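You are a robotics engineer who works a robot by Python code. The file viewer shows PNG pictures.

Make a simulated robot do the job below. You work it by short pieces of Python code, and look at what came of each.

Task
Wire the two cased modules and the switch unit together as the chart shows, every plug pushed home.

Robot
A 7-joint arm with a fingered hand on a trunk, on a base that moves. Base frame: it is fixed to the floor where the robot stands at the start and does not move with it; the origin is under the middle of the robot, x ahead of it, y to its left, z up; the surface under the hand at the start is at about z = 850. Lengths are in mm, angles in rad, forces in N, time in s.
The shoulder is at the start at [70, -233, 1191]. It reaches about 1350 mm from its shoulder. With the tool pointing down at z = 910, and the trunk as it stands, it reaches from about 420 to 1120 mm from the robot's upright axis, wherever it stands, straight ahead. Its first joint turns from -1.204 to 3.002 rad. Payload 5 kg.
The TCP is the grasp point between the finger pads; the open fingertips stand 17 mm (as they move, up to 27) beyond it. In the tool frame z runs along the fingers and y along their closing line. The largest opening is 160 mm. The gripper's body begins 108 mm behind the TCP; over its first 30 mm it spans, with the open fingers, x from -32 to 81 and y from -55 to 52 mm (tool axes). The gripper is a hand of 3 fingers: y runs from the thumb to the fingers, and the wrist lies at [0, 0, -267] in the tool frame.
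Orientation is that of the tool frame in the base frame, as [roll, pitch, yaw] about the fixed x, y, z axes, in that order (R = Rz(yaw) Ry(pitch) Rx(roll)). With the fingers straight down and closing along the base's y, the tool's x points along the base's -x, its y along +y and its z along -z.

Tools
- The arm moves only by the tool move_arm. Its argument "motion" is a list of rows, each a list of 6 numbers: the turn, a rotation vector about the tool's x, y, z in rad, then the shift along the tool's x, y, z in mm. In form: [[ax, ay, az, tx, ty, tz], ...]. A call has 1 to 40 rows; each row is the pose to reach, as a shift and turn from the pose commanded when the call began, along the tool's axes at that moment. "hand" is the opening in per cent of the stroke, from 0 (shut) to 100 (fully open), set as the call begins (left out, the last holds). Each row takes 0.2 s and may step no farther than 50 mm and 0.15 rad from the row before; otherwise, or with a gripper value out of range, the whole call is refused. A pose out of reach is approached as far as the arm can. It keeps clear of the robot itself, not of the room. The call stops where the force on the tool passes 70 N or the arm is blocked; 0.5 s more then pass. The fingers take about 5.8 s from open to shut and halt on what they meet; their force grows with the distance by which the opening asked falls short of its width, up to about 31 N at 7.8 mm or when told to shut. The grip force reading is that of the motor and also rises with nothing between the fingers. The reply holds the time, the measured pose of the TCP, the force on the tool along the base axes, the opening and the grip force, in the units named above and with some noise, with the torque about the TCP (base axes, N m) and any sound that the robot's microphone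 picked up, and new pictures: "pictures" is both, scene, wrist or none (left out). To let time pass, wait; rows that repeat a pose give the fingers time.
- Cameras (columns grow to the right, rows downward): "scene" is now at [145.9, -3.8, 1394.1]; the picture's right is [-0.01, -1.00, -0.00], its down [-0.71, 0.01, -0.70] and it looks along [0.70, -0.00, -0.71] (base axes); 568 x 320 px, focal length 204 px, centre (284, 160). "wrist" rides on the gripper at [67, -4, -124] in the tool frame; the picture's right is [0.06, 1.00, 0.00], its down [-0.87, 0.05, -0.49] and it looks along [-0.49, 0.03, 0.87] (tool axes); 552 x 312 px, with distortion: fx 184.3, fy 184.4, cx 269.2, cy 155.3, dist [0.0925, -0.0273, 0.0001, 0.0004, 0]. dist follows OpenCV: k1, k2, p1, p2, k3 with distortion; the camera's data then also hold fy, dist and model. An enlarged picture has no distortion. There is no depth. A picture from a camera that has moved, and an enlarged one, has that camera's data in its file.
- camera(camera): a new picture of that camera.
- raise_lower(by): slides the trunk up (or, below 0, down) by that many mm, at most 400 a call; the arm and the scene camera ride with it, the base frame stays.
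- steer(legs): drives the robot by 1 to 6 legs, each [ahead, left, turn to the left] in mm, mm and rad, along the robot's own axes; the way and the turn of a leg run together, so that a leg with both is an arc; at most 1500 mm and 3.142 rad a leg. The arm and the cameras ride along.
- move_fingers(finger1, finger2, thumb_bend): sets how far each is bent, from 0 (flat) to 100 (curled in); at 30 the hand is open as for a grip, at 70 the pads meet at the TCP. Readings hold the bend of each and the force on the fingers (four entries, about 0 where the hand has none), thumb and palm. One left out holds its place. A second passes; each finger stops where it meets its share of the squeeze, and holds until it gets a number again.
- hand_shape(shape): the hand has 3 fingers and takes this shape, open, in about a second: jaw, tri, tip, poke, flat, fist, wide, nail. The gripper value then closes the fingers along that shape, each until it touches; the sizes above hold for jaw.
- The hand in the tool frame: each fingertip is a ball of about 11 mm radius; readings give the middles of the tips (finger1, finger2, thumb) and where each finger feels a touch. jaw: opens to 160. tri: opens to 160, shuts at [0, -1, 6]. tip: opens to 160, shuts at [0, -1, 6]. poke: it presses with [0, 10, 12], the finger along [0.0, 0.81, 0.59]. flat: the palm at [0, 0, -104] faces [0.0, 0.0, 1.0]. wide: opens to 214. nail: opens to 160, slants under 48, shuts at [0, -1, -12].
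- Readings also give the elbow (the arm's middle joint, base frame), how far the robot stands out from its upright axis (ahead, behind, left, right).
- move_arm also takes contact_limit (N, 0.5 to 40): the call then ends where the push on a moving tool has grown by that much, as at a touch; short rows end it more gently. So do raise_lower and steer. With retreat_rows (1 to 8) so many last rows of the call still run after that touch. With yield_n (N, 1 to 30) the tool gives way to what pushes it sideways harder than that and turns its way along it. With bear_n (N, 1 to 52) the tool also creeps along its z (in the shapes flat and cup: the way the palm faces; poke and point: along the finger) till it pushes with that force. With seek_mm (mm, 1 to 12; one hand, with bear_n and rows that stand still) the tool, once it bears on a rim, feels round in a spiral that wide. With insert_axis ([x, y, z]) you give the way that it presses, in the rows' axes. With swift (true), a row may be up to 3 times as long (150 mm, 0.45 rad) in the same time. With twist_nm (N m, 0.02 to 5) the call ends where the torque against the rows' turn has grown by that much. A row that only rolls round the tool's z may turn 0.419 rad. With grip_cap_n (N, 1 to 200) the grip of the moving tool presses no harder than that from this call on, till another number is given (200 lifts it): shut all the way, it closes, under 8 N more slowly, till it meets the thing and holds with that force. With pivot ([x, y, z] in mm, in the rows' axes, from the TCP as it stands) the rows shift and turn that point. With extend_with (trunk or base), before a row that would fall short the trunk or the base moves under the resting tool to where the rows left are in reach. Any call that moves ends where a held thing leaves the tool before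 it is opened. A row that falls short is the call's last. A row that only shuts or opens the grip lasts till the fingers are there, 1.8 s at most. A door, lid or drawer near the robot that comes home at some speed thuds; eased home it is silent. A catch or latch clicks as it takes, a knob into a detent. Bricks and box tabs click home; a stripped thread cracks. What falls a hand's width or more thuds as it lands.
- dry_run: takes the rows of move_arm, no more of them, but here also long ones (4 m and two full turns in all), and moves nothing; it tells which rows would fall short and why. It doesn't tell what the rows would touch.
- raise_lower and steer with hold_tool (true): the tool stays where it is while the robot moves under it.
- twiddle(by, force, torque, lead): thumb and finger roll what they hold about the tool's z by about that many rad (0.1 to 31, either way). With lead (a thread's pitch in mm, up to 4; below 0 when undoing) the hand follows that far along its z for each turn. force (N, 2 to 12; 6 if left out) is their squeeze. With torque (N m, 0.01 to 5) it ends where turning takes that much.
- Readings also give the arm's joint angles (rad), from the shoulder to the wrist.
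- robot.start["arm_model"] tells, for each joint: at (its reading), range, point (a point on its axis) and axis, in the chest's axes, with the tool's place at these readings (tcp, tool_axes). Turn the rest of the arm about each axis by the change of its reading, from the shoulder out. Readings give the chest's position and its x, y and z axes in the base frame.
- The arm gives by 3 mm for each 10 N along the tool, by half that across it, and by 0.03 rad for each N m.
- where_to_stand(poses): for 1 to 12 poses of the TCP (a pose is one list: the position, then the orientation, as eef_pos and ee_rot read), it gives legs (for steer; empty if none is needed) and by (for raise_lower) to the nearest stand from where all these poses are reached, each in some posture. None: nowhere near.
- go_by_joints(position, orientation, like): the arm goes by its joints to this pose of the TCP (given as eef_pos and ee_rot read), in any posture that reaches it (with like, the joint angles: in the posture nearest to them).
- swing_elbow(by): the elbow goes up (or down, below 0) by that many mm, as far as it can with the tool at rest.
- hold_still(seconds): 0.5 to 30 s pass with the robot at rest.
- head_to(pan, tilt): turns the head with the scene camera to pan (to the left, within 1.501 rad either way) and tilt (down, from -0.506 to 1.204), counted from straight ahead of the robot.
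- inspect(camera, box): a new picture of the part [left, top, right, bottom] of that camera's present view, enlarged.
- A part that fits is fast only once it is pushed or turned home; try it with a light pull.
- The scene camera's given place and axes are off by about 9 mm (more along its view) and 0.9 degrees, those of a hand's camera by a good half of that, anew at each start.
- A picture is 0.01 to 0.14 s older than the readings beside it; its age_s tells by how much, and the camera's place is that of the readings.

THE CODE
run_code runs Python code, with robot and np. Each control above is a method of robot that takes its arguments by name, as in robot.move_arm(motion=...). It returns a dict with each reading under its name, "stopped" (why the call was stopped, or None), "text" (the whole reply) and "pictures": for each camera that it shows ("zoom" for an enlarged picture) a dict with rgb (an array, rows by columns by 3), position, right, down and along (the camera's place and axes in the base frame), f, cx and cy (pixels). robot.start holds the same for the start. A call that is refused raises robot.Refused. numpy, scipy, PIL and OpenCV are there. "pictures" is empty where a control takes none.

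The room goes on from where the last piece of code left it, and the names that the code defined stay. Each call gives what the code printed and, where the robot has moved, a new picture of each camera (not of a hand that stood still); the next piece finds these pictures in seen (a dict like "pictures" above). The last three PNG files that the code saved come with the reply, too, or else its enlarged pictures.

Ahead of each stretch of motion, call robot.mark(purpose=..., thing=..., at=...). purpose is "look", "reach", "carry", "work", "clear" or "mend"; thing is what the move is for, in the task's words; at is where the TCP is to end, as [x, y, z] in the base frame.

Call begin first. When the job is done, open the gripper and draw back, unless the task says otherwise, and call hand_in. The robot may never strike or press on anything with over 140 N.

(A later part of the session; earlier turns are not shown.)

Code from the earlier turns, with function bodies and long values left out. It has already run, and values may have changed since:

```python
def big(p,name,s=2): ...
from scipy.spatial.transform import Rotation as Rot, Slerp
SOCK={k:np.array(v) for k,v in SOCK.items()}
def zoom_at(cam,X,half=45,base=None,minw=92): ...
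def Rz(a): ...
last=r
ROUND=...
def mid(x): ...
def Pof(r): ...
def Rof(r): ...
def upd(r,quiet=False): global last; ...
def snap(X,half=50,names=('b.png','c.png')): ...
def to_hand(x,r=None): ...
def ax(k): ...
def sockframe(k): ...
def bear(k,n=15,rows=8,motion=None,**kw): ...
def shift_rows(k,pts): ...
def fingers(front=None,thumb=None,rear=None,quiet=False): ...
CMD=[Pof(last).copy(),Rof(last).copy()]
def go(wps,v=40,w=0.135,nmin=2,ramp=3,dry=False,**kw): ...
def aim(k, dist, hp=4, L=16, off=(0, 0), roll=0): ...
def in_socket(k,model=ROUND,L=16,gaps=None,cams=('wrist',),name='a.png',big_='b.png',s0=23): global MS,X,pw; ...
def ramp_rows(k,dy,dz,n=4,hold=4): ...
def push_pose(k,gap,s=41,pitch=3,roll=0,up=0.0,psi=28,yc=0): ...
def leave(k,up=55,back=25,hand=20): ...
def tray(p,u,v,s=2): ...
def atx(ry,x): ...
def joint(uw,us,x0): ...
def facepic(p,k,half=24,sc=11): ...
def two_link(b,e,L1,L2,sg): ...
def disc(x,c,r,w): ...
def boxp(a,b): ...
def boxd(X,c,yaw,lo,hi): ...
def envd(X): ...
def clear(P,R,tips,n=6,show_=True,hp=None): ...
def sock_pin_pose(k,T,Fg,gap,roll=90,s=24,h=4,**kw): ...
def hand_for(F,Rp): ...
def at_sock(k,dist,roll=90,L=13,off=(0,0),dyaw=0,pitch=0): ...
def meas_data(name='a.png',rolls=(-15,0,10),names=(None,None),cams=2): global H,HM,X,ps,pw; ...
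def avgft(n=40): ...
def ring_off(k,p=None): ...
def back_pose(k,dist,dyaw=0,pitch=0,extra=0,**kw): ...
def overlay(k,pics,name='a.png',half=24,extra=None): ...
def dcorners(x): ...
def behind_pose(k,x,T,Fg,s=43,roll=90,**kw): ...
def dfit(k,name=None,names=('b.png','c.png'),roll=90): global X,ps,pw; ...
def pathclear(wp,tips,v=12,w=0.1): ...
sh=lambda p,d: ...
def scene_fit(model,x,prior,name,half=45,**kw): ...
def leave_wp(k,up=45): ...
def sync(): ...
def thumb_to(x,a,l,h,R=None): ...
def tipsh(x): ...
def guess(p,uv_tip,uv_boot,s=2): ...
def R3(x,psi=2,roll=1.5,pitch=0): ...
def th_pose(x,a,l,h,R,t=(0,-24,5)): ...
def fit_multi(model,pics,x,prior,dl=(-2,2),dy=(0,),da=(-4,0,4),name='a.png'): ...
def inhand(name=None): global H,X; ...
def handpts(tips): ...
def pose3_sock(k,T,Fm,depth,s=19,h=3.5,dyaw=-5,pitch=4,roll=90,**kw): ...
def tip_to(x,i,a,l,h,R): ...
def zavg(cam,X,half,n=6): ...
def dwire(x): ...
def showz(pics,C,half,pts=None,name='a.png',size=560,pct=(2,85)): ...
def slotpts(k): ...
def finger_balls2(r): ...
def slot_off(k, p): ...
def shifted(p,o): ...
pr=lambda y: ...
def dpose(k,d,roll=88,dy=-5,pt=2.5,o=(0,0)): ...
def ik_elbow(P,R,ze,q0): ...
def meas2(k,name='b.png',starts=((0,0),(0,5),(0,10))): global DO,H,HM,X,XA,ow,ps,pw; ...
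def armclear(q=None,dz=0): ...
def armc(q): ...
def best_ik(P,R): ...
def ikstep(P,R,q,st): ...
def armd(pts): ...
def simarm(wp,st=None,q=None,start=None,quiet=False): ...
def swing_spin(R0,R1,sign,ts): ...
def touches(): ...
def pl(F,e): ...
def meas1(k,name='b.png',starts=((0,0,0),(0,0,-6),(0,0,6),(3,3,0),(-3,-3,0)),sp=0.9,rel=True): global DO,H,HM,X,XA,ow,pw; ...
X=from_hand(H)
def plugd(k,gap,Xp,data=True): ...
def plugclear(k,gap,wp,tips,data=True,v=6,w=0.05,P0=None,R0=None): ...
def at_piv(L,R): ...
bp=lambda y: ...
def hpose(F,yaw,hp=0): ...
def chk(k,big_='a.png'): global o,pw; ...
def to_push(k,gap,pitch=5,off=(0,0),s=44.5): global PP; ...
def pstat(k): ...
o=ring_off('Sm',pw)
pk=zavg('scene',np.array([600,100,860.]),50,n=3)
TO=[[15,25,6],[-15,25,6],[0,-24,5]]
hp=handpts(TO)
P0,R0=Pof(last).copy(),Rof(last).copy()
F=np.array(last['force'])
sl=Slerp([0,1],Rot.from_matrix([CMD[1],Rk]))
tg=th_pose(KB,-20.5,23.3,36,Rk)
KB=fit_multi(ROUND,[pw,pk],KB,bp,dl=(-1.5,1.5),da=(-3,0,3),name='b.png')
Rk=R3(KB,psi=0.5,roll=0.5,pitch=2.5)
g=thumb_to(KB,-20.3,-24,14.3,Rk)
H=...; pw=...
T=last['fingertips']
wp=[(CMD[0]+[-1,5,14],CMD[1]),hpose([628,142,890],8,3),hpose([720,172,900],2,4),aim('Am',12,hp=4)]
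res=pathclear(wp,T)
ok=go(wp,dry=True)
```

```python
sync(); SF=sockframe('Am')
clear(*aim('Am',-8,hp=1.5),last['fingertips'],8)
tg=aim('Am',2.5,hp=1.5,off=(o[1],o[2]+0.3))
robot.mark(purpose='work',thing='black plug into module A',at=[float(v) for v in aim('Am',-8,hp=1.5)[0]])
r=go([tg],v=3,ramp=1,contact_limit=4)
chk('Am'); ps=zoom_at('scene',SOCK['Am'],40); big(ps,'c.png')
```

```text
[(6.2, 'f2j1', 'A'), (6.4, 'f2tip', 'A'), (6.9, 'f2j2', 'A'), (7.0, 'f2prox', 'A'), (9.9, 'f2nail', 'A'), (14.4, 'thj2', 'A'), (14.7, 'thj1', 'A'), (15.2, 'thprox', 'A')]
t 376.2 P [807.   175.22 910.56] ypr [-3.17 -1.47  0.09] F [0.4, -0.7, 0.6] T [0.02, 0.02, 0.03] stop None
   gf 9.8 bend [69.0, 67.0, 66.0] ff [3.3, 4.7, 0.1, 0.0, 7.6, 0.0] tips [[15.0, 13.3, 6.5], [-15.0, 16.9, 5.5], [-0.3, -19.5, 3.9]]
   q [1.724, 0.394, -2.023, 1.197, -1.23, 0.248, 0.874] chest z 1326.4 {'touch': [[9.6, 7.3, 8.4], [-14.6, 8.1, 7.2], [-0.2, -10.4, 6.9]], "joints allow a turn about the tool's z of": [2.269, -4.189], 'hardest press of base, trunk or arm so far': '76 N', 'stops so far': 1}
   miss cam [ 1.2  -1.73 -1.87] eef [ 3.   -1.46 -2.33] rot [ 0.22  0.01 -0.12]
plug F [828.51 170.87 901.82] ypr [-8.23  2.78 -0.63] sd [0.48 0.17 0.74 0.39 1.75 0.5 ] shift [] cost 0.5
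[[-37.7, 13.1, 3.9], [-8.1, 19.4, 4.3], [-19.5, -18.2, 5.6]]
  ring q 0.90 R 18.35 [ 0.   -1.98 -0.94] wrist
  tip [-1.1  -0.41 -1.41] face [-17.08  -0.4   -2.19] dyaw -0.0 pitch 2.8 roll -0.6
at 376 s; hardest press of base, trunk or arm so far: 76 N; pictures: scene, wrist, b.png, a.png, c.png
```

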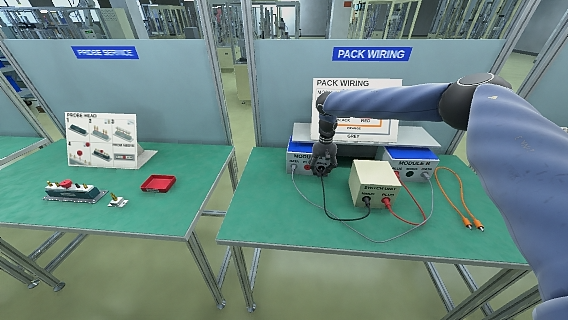

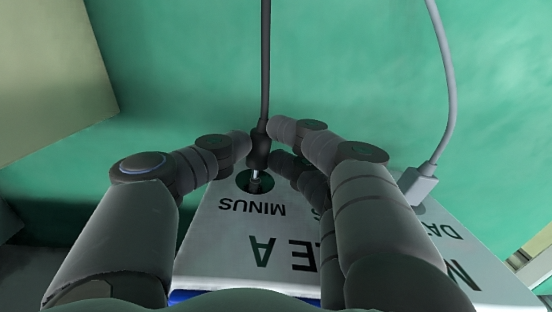

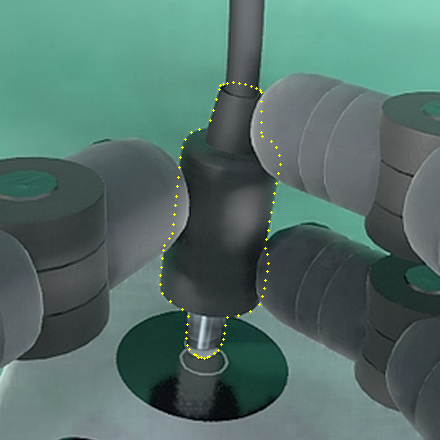

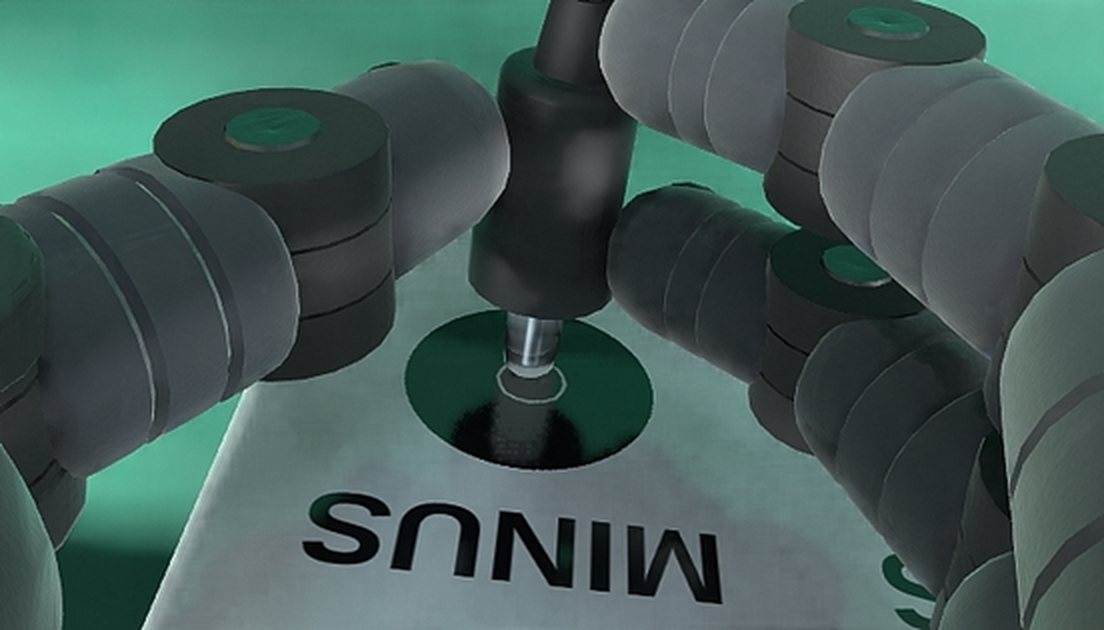

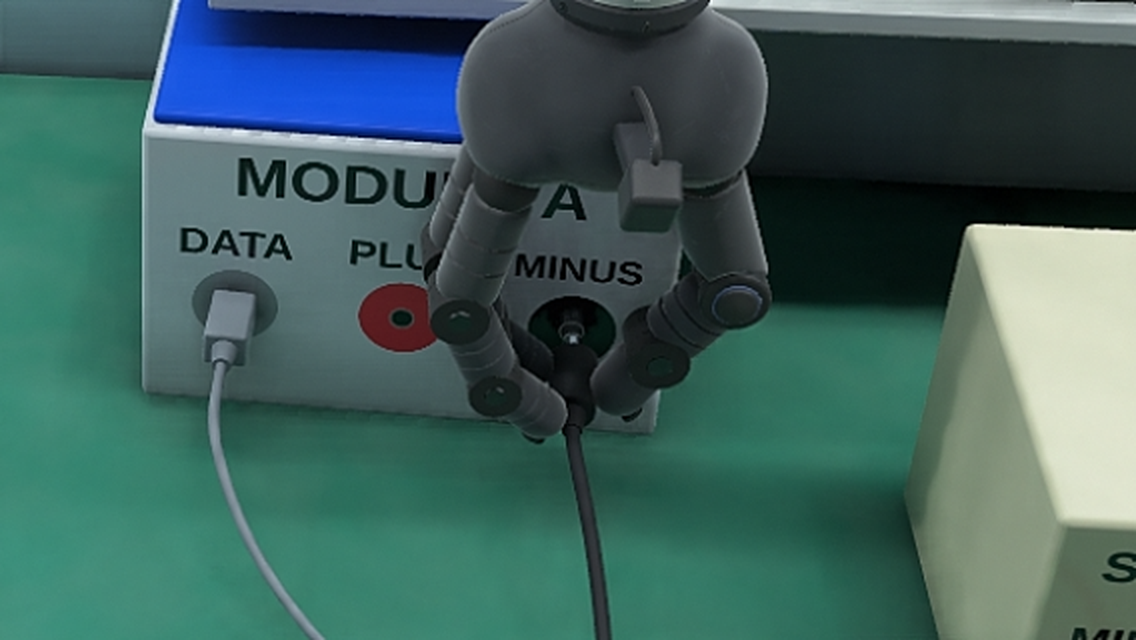

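```python
sync()
r=go([(CMD[0]+SF@np.array([1.0,0.3,1.6]),CMD[1]),(CMD[0]+SF@np.array([11,0.4,2.2]),CMD[1])],v=1.5,ramp=0,contact_limit=7)
chk('Am'); clear(Pof(last),Rof(last),last['fingertips'])
```

```text
t 378.5 P [814.26 174.23 913.01] ypr [-3.2  -1.6   0.07] F [0.7, -0.3, -0.3] T [-0.03, 0.02, 0.02] stop stopped in row 9: the force on the tool changed by as much as was asked; the commanded pose now lies on the row's line, as far along as the tool got
   gf 13.9 bend [69.0, 68.0, 66.0] ff [5.2, 6.4, 0.0, 0.0, 11.5, 0.0] tips [[15.0, 13.3, 6.2], [-15.0, 16.9, 5.5], [-0.3, -19.5, 3.9]]
   q [1.724, 0.386, -2.025, 1.173, -1.236, 0.257, 0.86] chest z 1326.4 {'touch': [[11.0, 6.7, 7.9], [-14.9, 8.0, 7.5], [-0.8, -9.9, 6.4]], "joints allow a turn about the tool's z of": [2.269, -4.014], 'hardest press of base, trunk or arm so far': '76 N', 'stops so far': 1, 'stopped in row 9': "the force on the tool changed by as much as was asked; the commanded pose now lies on the row's line, as far along as the tool got"}
   miss cam [-3.69  0.19  0.25] eef [-5.24  1.85  0.14] rot [-0.02 -0.12 -0.03]
plug F [835.78 170.22 905.02] ypr [-8.03  4.76 -0.63] sd [0.48 0.18 0.81 0.43 2.16 0.5 ] shift [] cost 0.8
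[[-37.5, 12.9, 4.7], [-7.9, 19.0, 3.8], [-19.4, -18.5, 5.5]]
  ring q 0.71 R 18.15 [ 0.   -2.4  -0.19] wrist
  tip [6.14 0.47 1.59] face [-9.8   0.41  0.26] dyaw 0.2 pitch 4.8 roll -0.6
    [(7.9, 'f2j1', 'A'), (8.1, 'f2tip', 'A'), (8.6, 'f2j2', 'A'), (8.6, 'f2prox', 'A'), (11.5, 'f2nail', 'A'), (16.7, 'thj1', 'A')]
at 378 s; hardest press of base, trunk or arm so far: 76 N; pictures: scene, wrist, b.png, a.png
```

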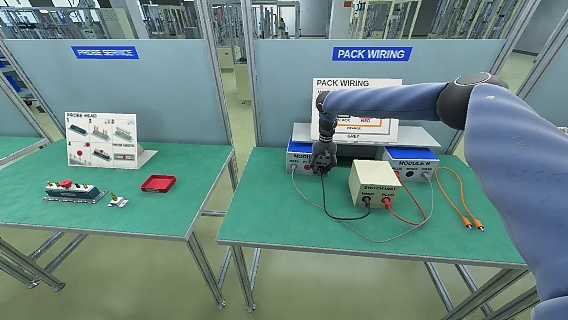

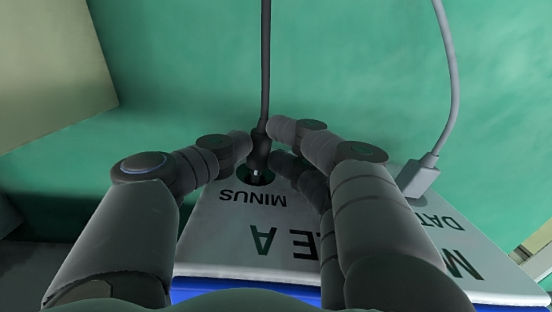

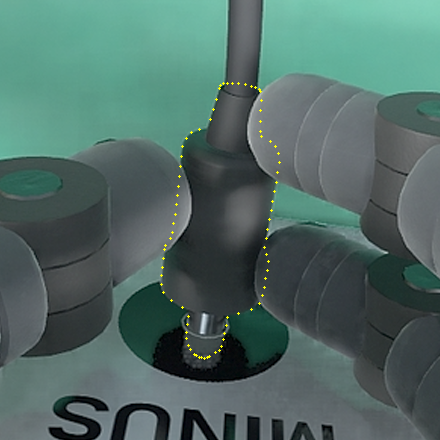

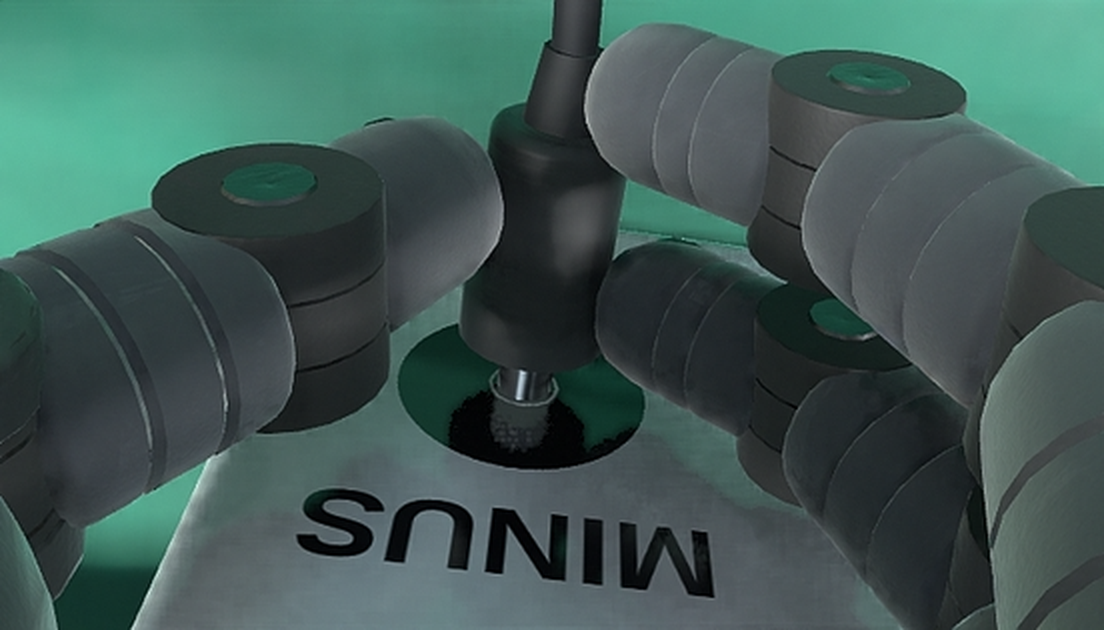

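```python
r=bear('Am',12,motion=ramp_rows('Am',0,0.8,n=2,hold=4)); print(r.get('heard')); sync()
chk('Am'); clear(Pof(last),Rof(last),last['fingertips'])
```

```text
t 379.9 P [818.35 174.64 914.69] ypr [-3.18 -1.17  0.04] F [-9.0, 1.9, 0.7] T [0.01, 0.08, 0.02] stop None
   gf 14.1 bend [69.0, 67.0, 66.0] ff [7.5, 6.7, 0.0, 0.0, 11.8, 0.0] tips [[15.0, 13.3, 6.2], [-15.1, 16.1, 7.9], [-0.3, -19.5, 3.9]]
   q [1.721, 0.375, -2.026, 1.148, -1.239, 0.269, 0.845] chest z 1326.2 {'mean force': [-7.41, 0.83, 0.77], 'touch': [[10.5, 7.6, 8.4], [-16.1, 8.8, 8.4], [-1.5, -10.3, 6.8]], "joints allow a turn about the tool's z of": [2.269, -4.014], 'hardest press of base, trunk or arm so far': '76 N', 'stops so far': 1}
   moved [3.99 0.99 1.68]
None
plug F [839.34 170.48 905.73] ypr [-8.24  2.36 -0.7 ] sd [0.49 0.19 0.84 0.42 2.31 0.5 ] shift [] cost 1.0
[[-37.2, 13.0, 4.2], [-7.5, 18.5, 1.9], [-19.0, -18.3, 5.6]]
  ring q 0.56 R 17.53 [-0.   -2.14  1.78] wrist
  tip [ 9.67  0.91 -0.33] face [-6.32  0.92 -0.99] dyaw -0.0 pitch 2.4 roll -0.7
    [(3.7, 'f2j1', 'A'), (3.7, 'f2j2', 'A'), (3.7, 'f2prox', 'A'), (4.0, 'f2tip', 'A'), (7.5, 'f2nail', 'A'), (12.5, 'thj2', 'A')]
at 380 s; hardest press of base, trunk or arm so far: 76 N; pictures: scene, wrist, b.png, a.png
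```

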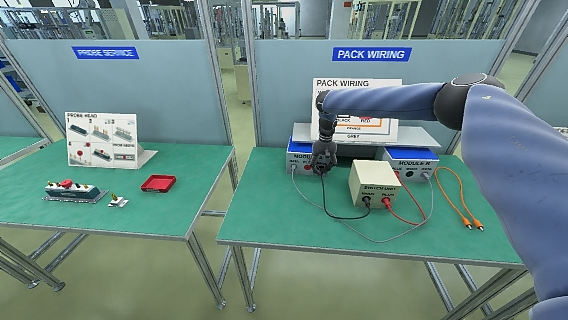

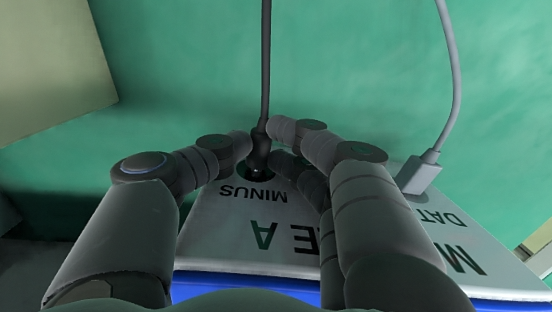

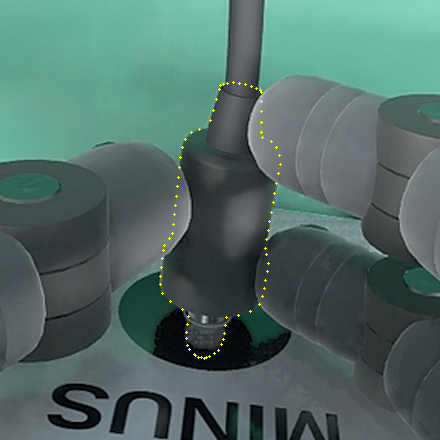

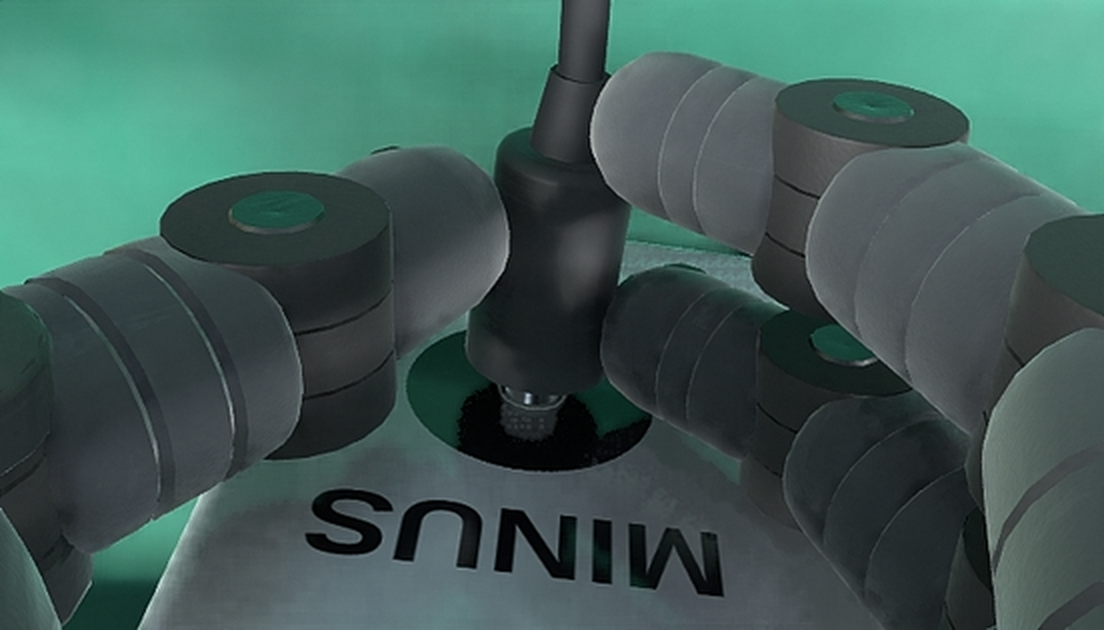

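```python
r=to_push('Am',7.8,pitch=7,off=(-1.2,0),s=44)
in_socket('Am',gaps=(6,8,10),name='b.png',big_='a.png'); o=ring_off('Am',pw)
```

```text
t 382.2 P [785.26 176.08 909.24] ypr [19.57 -6.58 -3.49] F [1.0, 0.0, -0.6] T [0.0, -0.01, 0.01] stop None
   gf 0.0 bend [60.0, 60.0, 60.0] ff [0.0, 0.0, 0.0, 0.1, 0.0, 0.0] tips [[14.6, 29.5, 6.5], [-14.8, 29.9, 6.2], [0.2, -31.1, 4.9]]
   q [1.766, 0.457, -2.061, 1.395, -1.14, 0.119, 0.607] chest z 1326.2 {"joints allow a turn about the tool's z of": [2.443, -3.84], 'hardest press of base, trunk or arm so far': '76 N', 'stops so far': 1}
  tip [ 8.7  -1.49  0.48] face [-7.3  -1.82  0.61] dyaw 1.2 pitch -0.5 roll -0.0
  score 2.83 pinch in socket [-53.23  -0.56  -0.34] in plug [-45.88   2.2   -1.33] rear [-78.44  19.42  -6.86] F [ 0.99  0.14 -0.6 ]
  ring q 0.81 R 18.18 [-0.   -1.79  0.73] wrist
at 382 s; hardest press of base, trunk or arm so far: 76 N; pictures: scene, wrist, a.png, b.png
```

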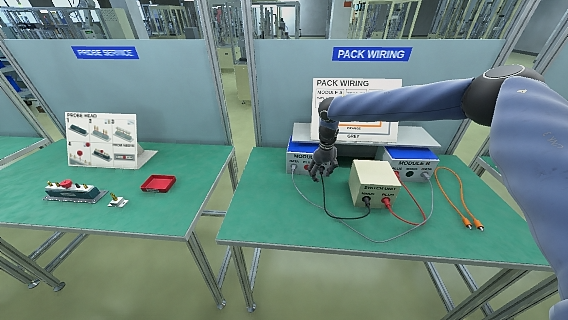

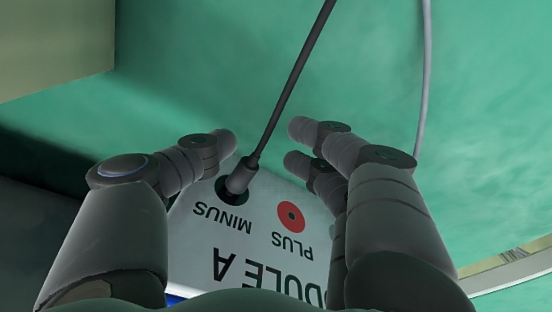

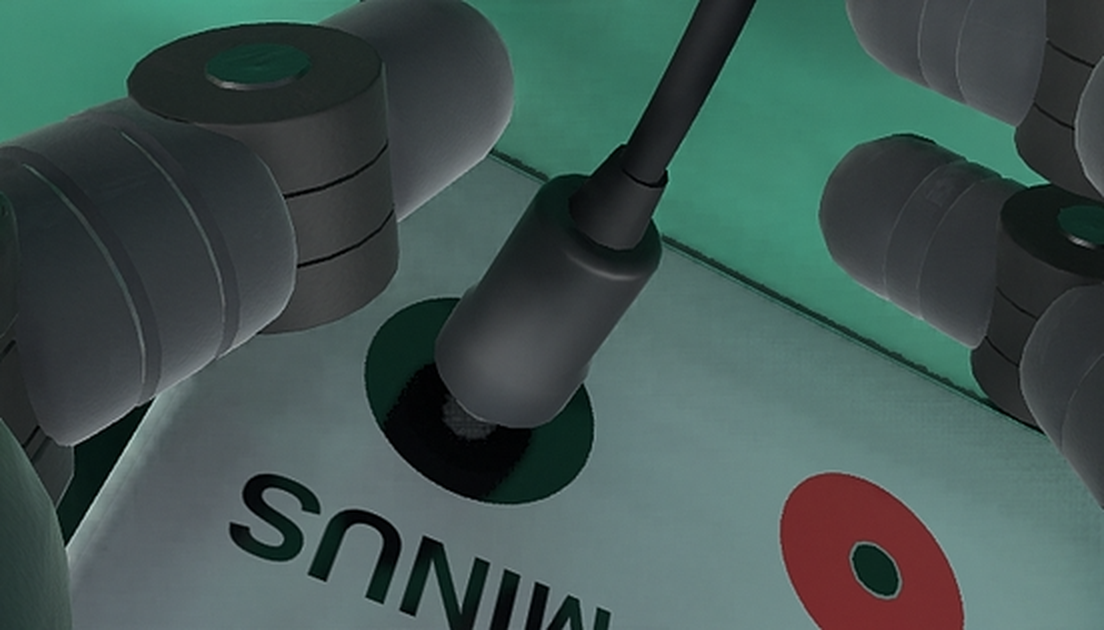

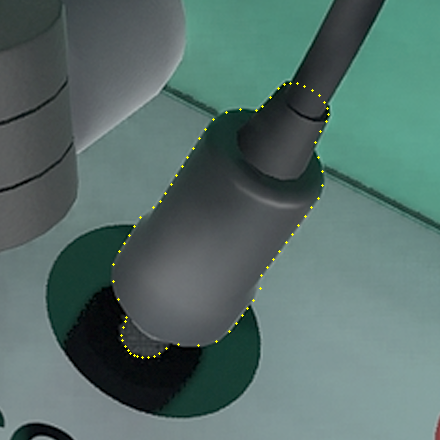

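```python
robot.mark(purpose='work',thing='black plug into module A',at=[float(v) for v in Pof(last)+ax('Am')*16])
r=fingers(front=70.5,thumb=70.2,rear=58)
r=bear('Am',18,motion=shift_rows('Am',[(-0.7,0.5),(-1.3,1.0),(-1.8,1.2),(-2.1,1.2),(-2.3,1.2),(-2.5,1.2),(-2.7,1.2),(-2.85,1.2),(-3,1.2),(-3,1.2)])); sync(); pstat('Am')
in_socket('Am',gaps=(0,2,4,6),name=None,big_='a.png'); o=ring_off('Am',pw)
```

```text
t 383.1 P [785.46 175.87 909.08] ypr [19.49 -6.54 -3.42] F [0.8, -1.6, -0.7] T [0.0, 0.0, 0.0] stop None
   gf 0.1 bend [57.0, 70.0, 69.0] ff [0.0, 0.1, 0.0, 0.1, 0.1, 0.0] tips [[14.9, 36.7, 5.4], [-14.9, 11.5, 5.2], [0.6, -14.5, 5.3]]
   q [1.765, 0.457, -2.061, 1.393, -1.14, 0.12, 0.609] chest z 1326.2 {'mean force': [0.58, -0.14, -0.01], 'hardest press of base, trunk or arm so far': '76 N', 'stops so far': 1}
t 385.6 P [795.88 172.95 910.18] ypr [20.21 -6.34 -3.15] F [-17.0, 4.7, 1.6] T [0.0, 0.05, 0.15] stop None
   gf 8.9 bend [57.0, 69.0, 70.0] ff [0.0, 11.1, 0.1, 0.1, 5.9, 0.0] tips [[14.9, 36.7, 5.4], [-15.0, 11.9, 6.7], [0.9, -13.1, 6.0]]
   q [1.758, 0.447, -2.063, 1.346, -1.138, 0.145, 0.567] chest z 1327.3 {'touch': [None, [-18.6, 5.7, 8.1], [-8.7, -9.1, 7.2]], "joints allow a turn about the tool's z of": [2.618, -3.84], 'hardest press of base, trunk or arm so far': '76 N', 'stops so far': 1}
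   moved [10.72 -1.41  1.1 ]
  finger [-41.3  12.6  -0.4] thumb [-43.6 -16.9  -0.1] mid [-42.5  -2.2  -0.3] F [-17.5   2.2   1.6] None
  tip [13.04 -0.74  0.62] face [-2.91 -0.61 -0.65] dyaw -0.5 pitch 4.5 roll -0.0
  score 2.17 pinch in socket [-42.46  -2.16  -0.26] in plug [-39.38  -1.88   3.52] rear [-76.56  20.29   2.95] F [-17.5    2.22   1.6 ]
  ring q 0.57 R 18.04 [ 0.   -0.88  0.9 ] wrist
at 386 s; hardest press of base, trunk or arm so far: 76 N; pictures: scene, wrist, a.png
```

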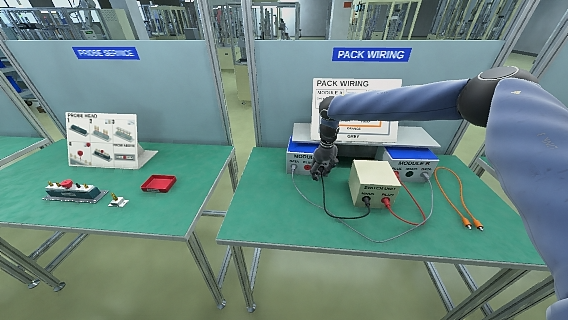

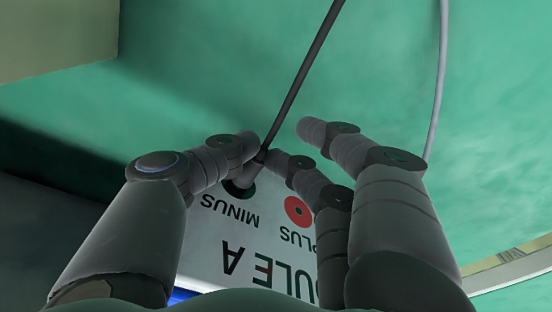

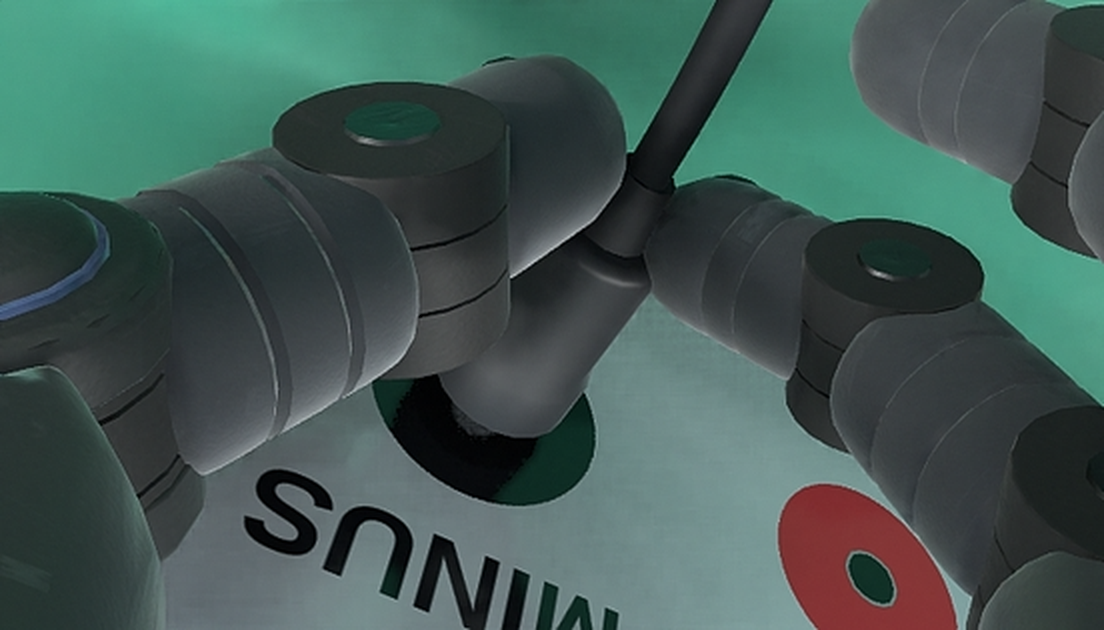

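```python
r=bear('Am',19,motion=shift_rows('Am',[(0.7,0.4),(1.4,0.9),(1.9,1.3),(2.2,1.5),(2.2,1.5),(2.2,1.5)])); sync(); pstat('Am')
in_socket('Am',gaps=(0,2,4,6),name=None,big_='a.png'); o=ring_off('Am',pw)
```

```text
t 387.0 P [798.89 174.22 909.98] ypr [20.18 -6.34 -3.15] F [-15.0, 2.2, 0.3] T [0.0, 0.08, 0.13] stop None
   gf 6.9 bend [57.0, 70.0, 70.0] ff [0.0, 9.5, 0.0, 0.0, 4.9, 0.1] tips [[14.9, 36.7, 5.4], [-15.7, 9.7, 7.1], [0.0, -15.8, 5.6]]
   q [1.758, 0.442, -2.061, 1.337, -1.141, 0.147, 0.565] chest z 1325.5 {'mean force': [-14.0, 3.27, 0.34], 'touch': [None, [-16.7, 2.6, 8.5], [-9.2, -13.9, 8.1]], "joints allow a turn about the tool's z of": [2.618, -3.84], 'heard': 'snap', 'hardest press of base, trunk or arm so far': '76 N', 'stops so far': 1}
   moved [ 2.8   1.69 -0.2 ]
  finger [-36.8  12.7  -0.8] thumb [-38.8 -17.2   0.3] mid [-37.8  -2.3  -0.2] F [-15.2   0.    0.3] snap
  tip [15.11 -0.8  -0.6 ] face [-0.88 -1.24 -0.34] dyaw 1.6 pitch -0.9 roll -0.0
  score 2.40 pinch in socket [-37.81  -2.25  -0.24] in plug [-36.94   0.01  -0.49] rear [-74.86  25.35  -4.84] F [-14.32   1.24   0.34]
  ring q 0.61 R 17.51 [ 0.   -0.41  0.08] wrist
at 387 s; hardest press of base, trunk or arm so far: 76 N; pictures: scene, wrist, a.png
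```

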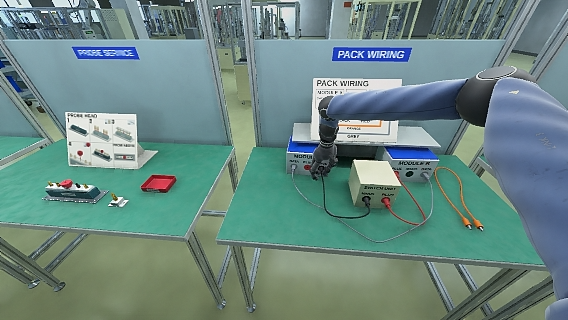

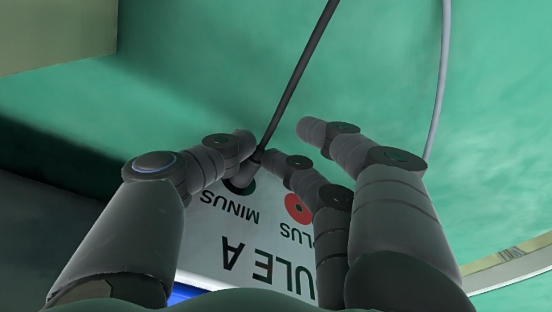

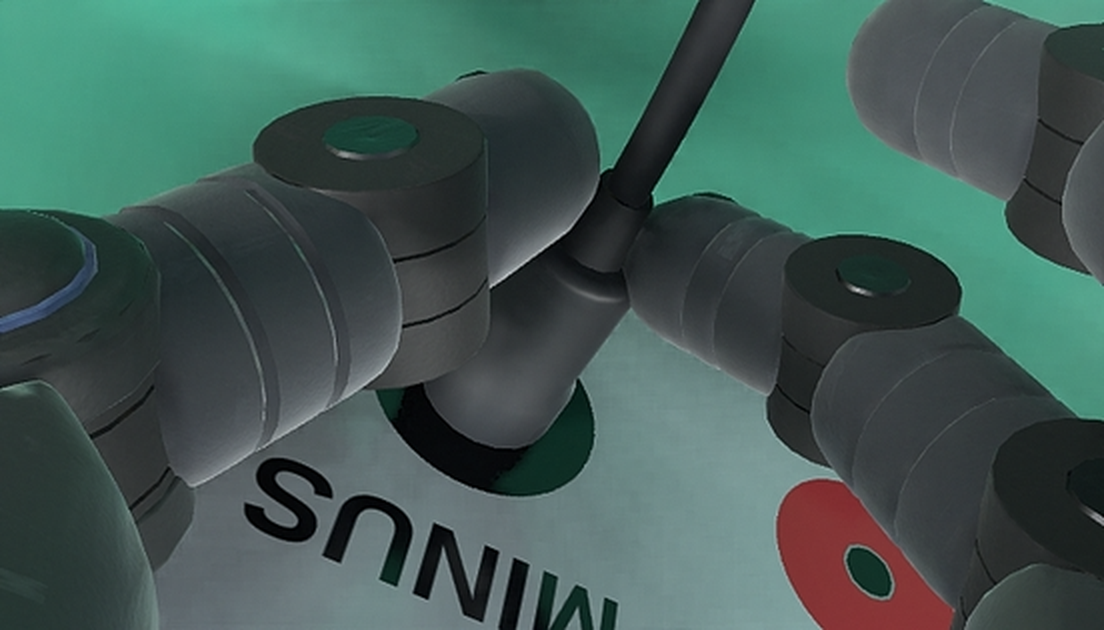

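```python
r=leave('Am',up=50,back=25,hand=17)
pw=zavg('wrist',SOCK['Am']-ax('Am')*15,42,n=2)
if pw is not None: big(pw,'a.png')
O1=np.array([524,-372,859.8,168,0,0.]); O2=np.array([515,-412,859.8,168,0,0.])
VAR='a'; FF=1
Rk=R3(O1,psi=2,roll=1); tgt=th_pose(O1,-20,29,60,Rk)
sync(); Rs=swing_spin(CMD[1],Rk,-1,(0.15,0.4,0.65,0.88))
P0=CMD[0].copy(); wp=[(np.r_[(P0+(tgt[0]-P0)*t)[:2],z],R) for t,z,R in zip((0.08,0.36,0.66,0.93),(1012,1030,1020,965),Rs)]+[tgt]
pathclear(wp,TO); q=simarm(wp); ok=go(wp,dry=True)
Hs=H
w2=[th_pose(O1,-20,24,14,Rk),hpose([520,-350,915],140,1),hpose([550,-295,922],85,1),hpose([640,-262,918],30,2),aim('Bm',12,hp=2),aim('Bm',-8,hp=2),push_pose('Bm',0,s=33,pitch=6,yc=-1)]
q=simarm(wp+w2); go(wp+w2,dry=True)
```

```text
t 388.9 P [773.66 177.39 961.47] ypr [19.84 -6.68 -3.39] F [-1.2, 0.4, -0.4] T [0.01, 0.02, 0.01] stop None
   gf 0.1 bend [63.0, 63.0, 63.0] ff [0.0, 0.0, 0.0, 0.1, 0.1, 0.0] tips [[14.9, 24.2, 6.6], [-14.7, 24.0, 6.6], [-0.1, -26.7, 5.0]]
   q [1.819, 0.487, -2.021, 1.45, -1.201, 0.134, 0.621] chest z 1327.3 {"joints allow a turn about the tool's z of": [2.443, -3.84], 'hardest press of base, trunk or arm so far': '76 N', 'stops so far': 1}
   miss cam [-0.48 -0.4   1.49] eef [-2.04 -1.39  1.22] rot [-0.12 -0.4  -0.37]
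   swing 8 spin -150
   min clearance (17.3, 'f1nail', 'S') at 13 of 56 end (46.0, 'thnail', 'bench')
    sim q [ 2.15  1.14 -2.56  1.48 -1.14  0.25 -2.69] worst (208, 'link', 'shelf') end (258, 'link', 'B') margin (0.0, 3) err 0.0 elbow [ 148. -367. 1438.] j5 [ 540. -342. 1273.]
23 every row is in reach
    sim q [ 1.81  0.85 -2.21  1.15 -1.1   0.29 -0.1 ] worst (122, 'link', 'shelf') end (135, 'link', 'shelf') margin (0.01, 3) err 0.0 elbow [ 305. -268. 1396.] j5 [ 708. -229. 1264.]
49 every row is in reach
at 389 s; hardest press of base, trunk or arm so far: 76 N; pictures: scene, wrist, a.png
```

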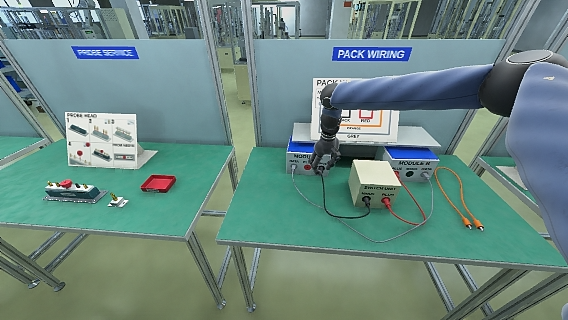

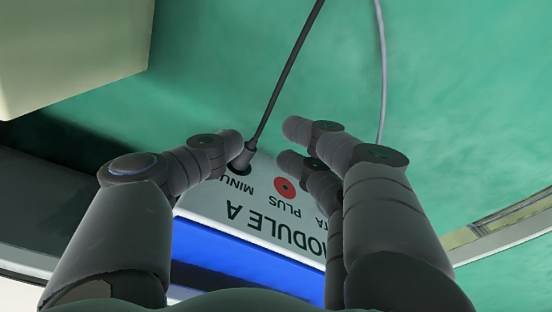

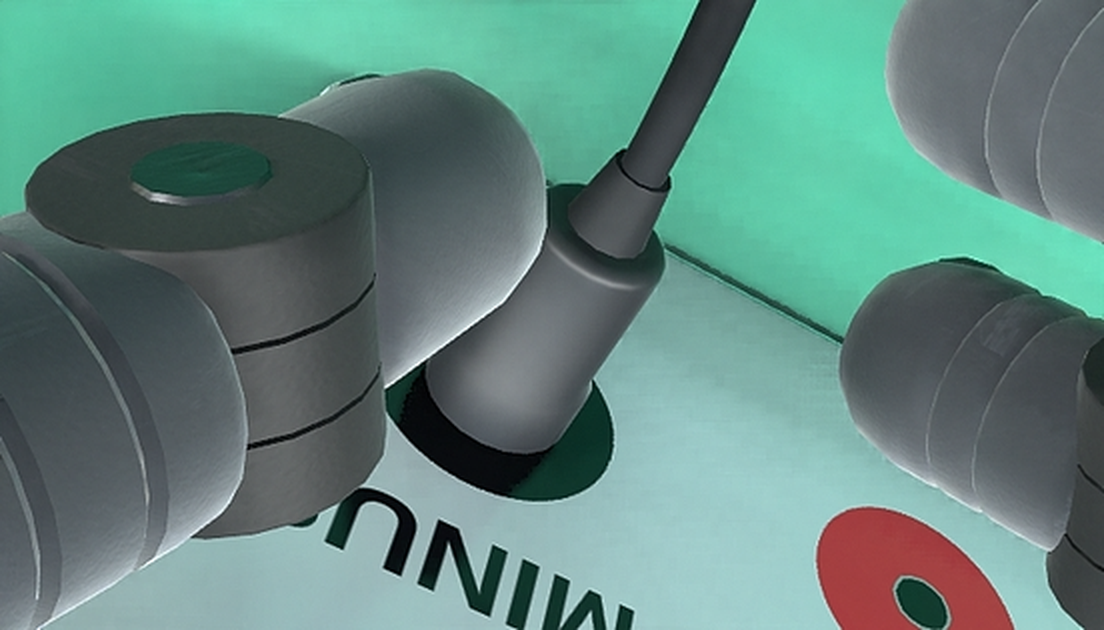

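```python
wp=[(np.r_[(P0+(tgt[0]-P0)*t)[:2],z],R) for t,z,R in zip((0.08,0.36,0.66,0.93),(1016,1035,1020,965),Rs)]+[tgt]
robot.mark(purpose='reach',thing='orange plug',at=[float(v) for v in th_pose(O1,-20,24,14,Rk)[0]])
r=go(wp,v=36,w=0.135)
pw=zavg('wrist',O1[:3]+[12,-20,0],55,n=3); big(pw,'c.png'); pw=zoom_at('wrist',O1[:3]+[12,-20,0],55)
O1=fit_multi(ROUND,[pw],O1,bp,dl=(-4,0,4),da=(-6,-3,0,3,6),name='a.png')
O2=fit_multi(ROUND,[pw],O2,bp,dl=(-4,0,4),da=(-6,-3,0,3,6),name='b.png')
print(Rz(O1[3]).T@(O2[:3]-O1[:3])); tipsh(O1)
```

```text
t 394.1 P [ 545.16 -371.6   915.58] ypr [170.18  -0.08   0.96] F [0.4, 0.5, -0.1] T [0.0, -0.03, 0.01] stop None
   gf 0.0 bend [63.0, 63.0, 63.0] ff [0.0, 0.0, 0.1, 0.0, 0.1, 0.0] tips [[15.1, 23.5, 5.2], [-14.7, 24.0, 6.6], [-0.1, -26.7, 5.0]]
   q [2.044, 1.203, -2.353, 1.48, -1.257, 0.173, -2.728] chest z 1326.9 {"joints allow a turn about the tool's z of": [5.76, -0.175], 'hardest press of base, trunk or arm so far': '76 N', 'stops so far': 1}
   miss cam [-0.28 -0.26 -0.14] eef [-2.54 -0.06  1.18] rot [0.05 0.04 0.18]
plug F [ 524.6  -369.28  860.65] ypr [167.84  -1.29  -0.03] sd [0.27 0.13 0.44 0.34 1.93 0.5 ] shift [] cost 3.7
plug F [ 516.1  -408.    860.37] ypr [168.47  -1.72   0.  ] sd [0.52 0.35 0.48 1.17 4.11 0.5 ] shift [] cost 1.4
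[ 0.15 39.65 -0.28]
[[-36.6, 20.9, 60.5], [-6.9, 22.6, 59.1], [-19.4, -28.6, 59.8]]
at 394 s; hardest press of base, trunk or arm so far: 76 N; pictures: scene, wrist, c.png, a.png, b.png
```

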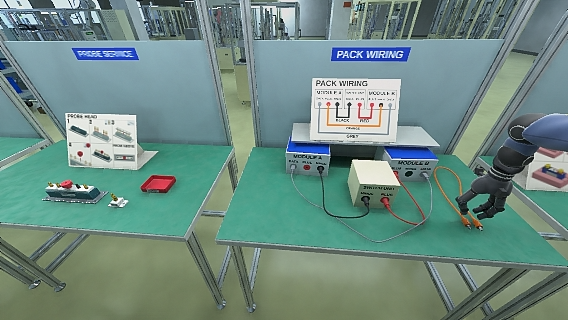

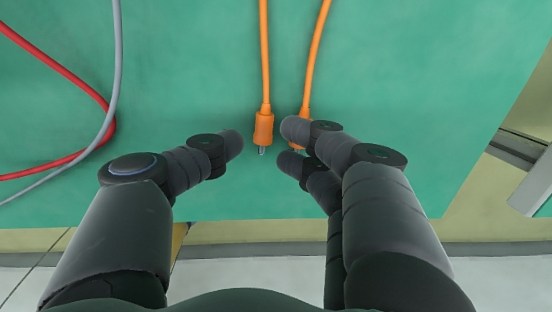

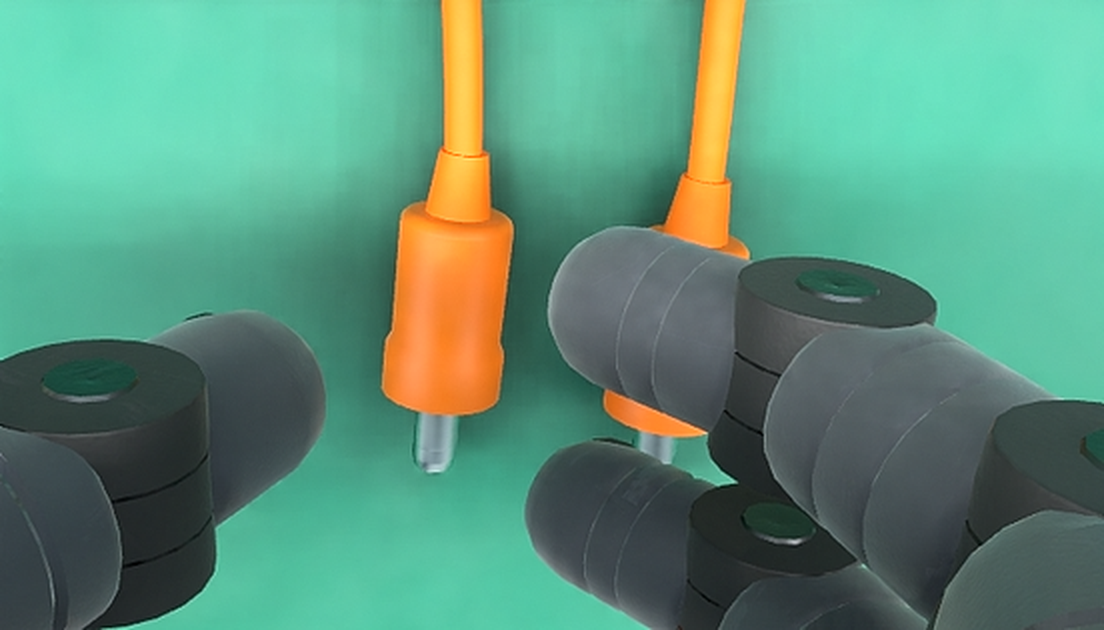

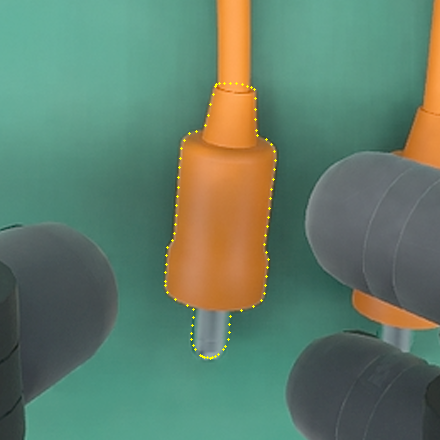

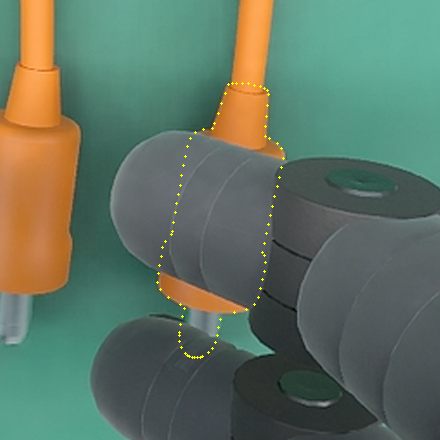

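```python
sync(); Rk=R3(O1,psi=1.5,roll=1)
wp=[thumb_to(O1,-19.3,l-50.4,h,Rk) for l,h in ((17.5,36),(17.8,25),(21.5,18.5),(25,14.6))]
r=go(wp,v=5,ramp=3,contact_limit=5)
tipsh(O1); pw,ps=snap(mid(O1),50,('a.png','c.png'))
O1=fit_multi(ROUND,[pw],O1,bp,dl=(-1.5,1.5),da=(-2,2),name='b.png'); T=tipsh(O1)
```

```text
t 397.2 P [ 543.18 -374.99  871.29] ypr [169.27  -0.27   0.93] F [-0.1, -0.3, -0.1] T [0.01, -0.03, 0.01] stop None
   gf 0.0 bend [63.0, 63.0, 63.0] ff [0.0, 0.2, 0.1, 0.0, 0.0, 0.1] tips [[15.1, 23.5, 5.2], [-14.9, 24.1, 5.9], [-0.1, -26.7, 5.0]]
   q [1.923, 1.204, -2.286, 1.452, -1.213, 0.148, -2.721] chest z 1326.7 {"joints allow a turn about the tool's z of": [5.76, -0.349], 'hardest press of base, trunk or arm so far': '76 N', 'stops so far': 1}
   miss cam [-0.82 -0.31  0.93] eef [-2.2   0.88  1.63] rot [ 0.12  0.22 -0.07]
[[-35.0, 24.9, 16.1], [-5.0, 26.2, 15.6], [-18.6, -24.9, 15.6]]
plug F [ 523.7  -370.03  860.93] ypr [167.9   -3.76  -0.04] sd [0.34 0.14 0.42 0.35 1.76 0.5 ] shift [] cost 5.1
[[-35.7, 24.0, 16.1], [-5.7, 25.3, 15.6], [-19.3, -25.8, 15.6]]
at 397 s; hardest press of base, trunk or arm so far: 76 N; pictures: scene, wrist, a.png, c.png, b.png
```

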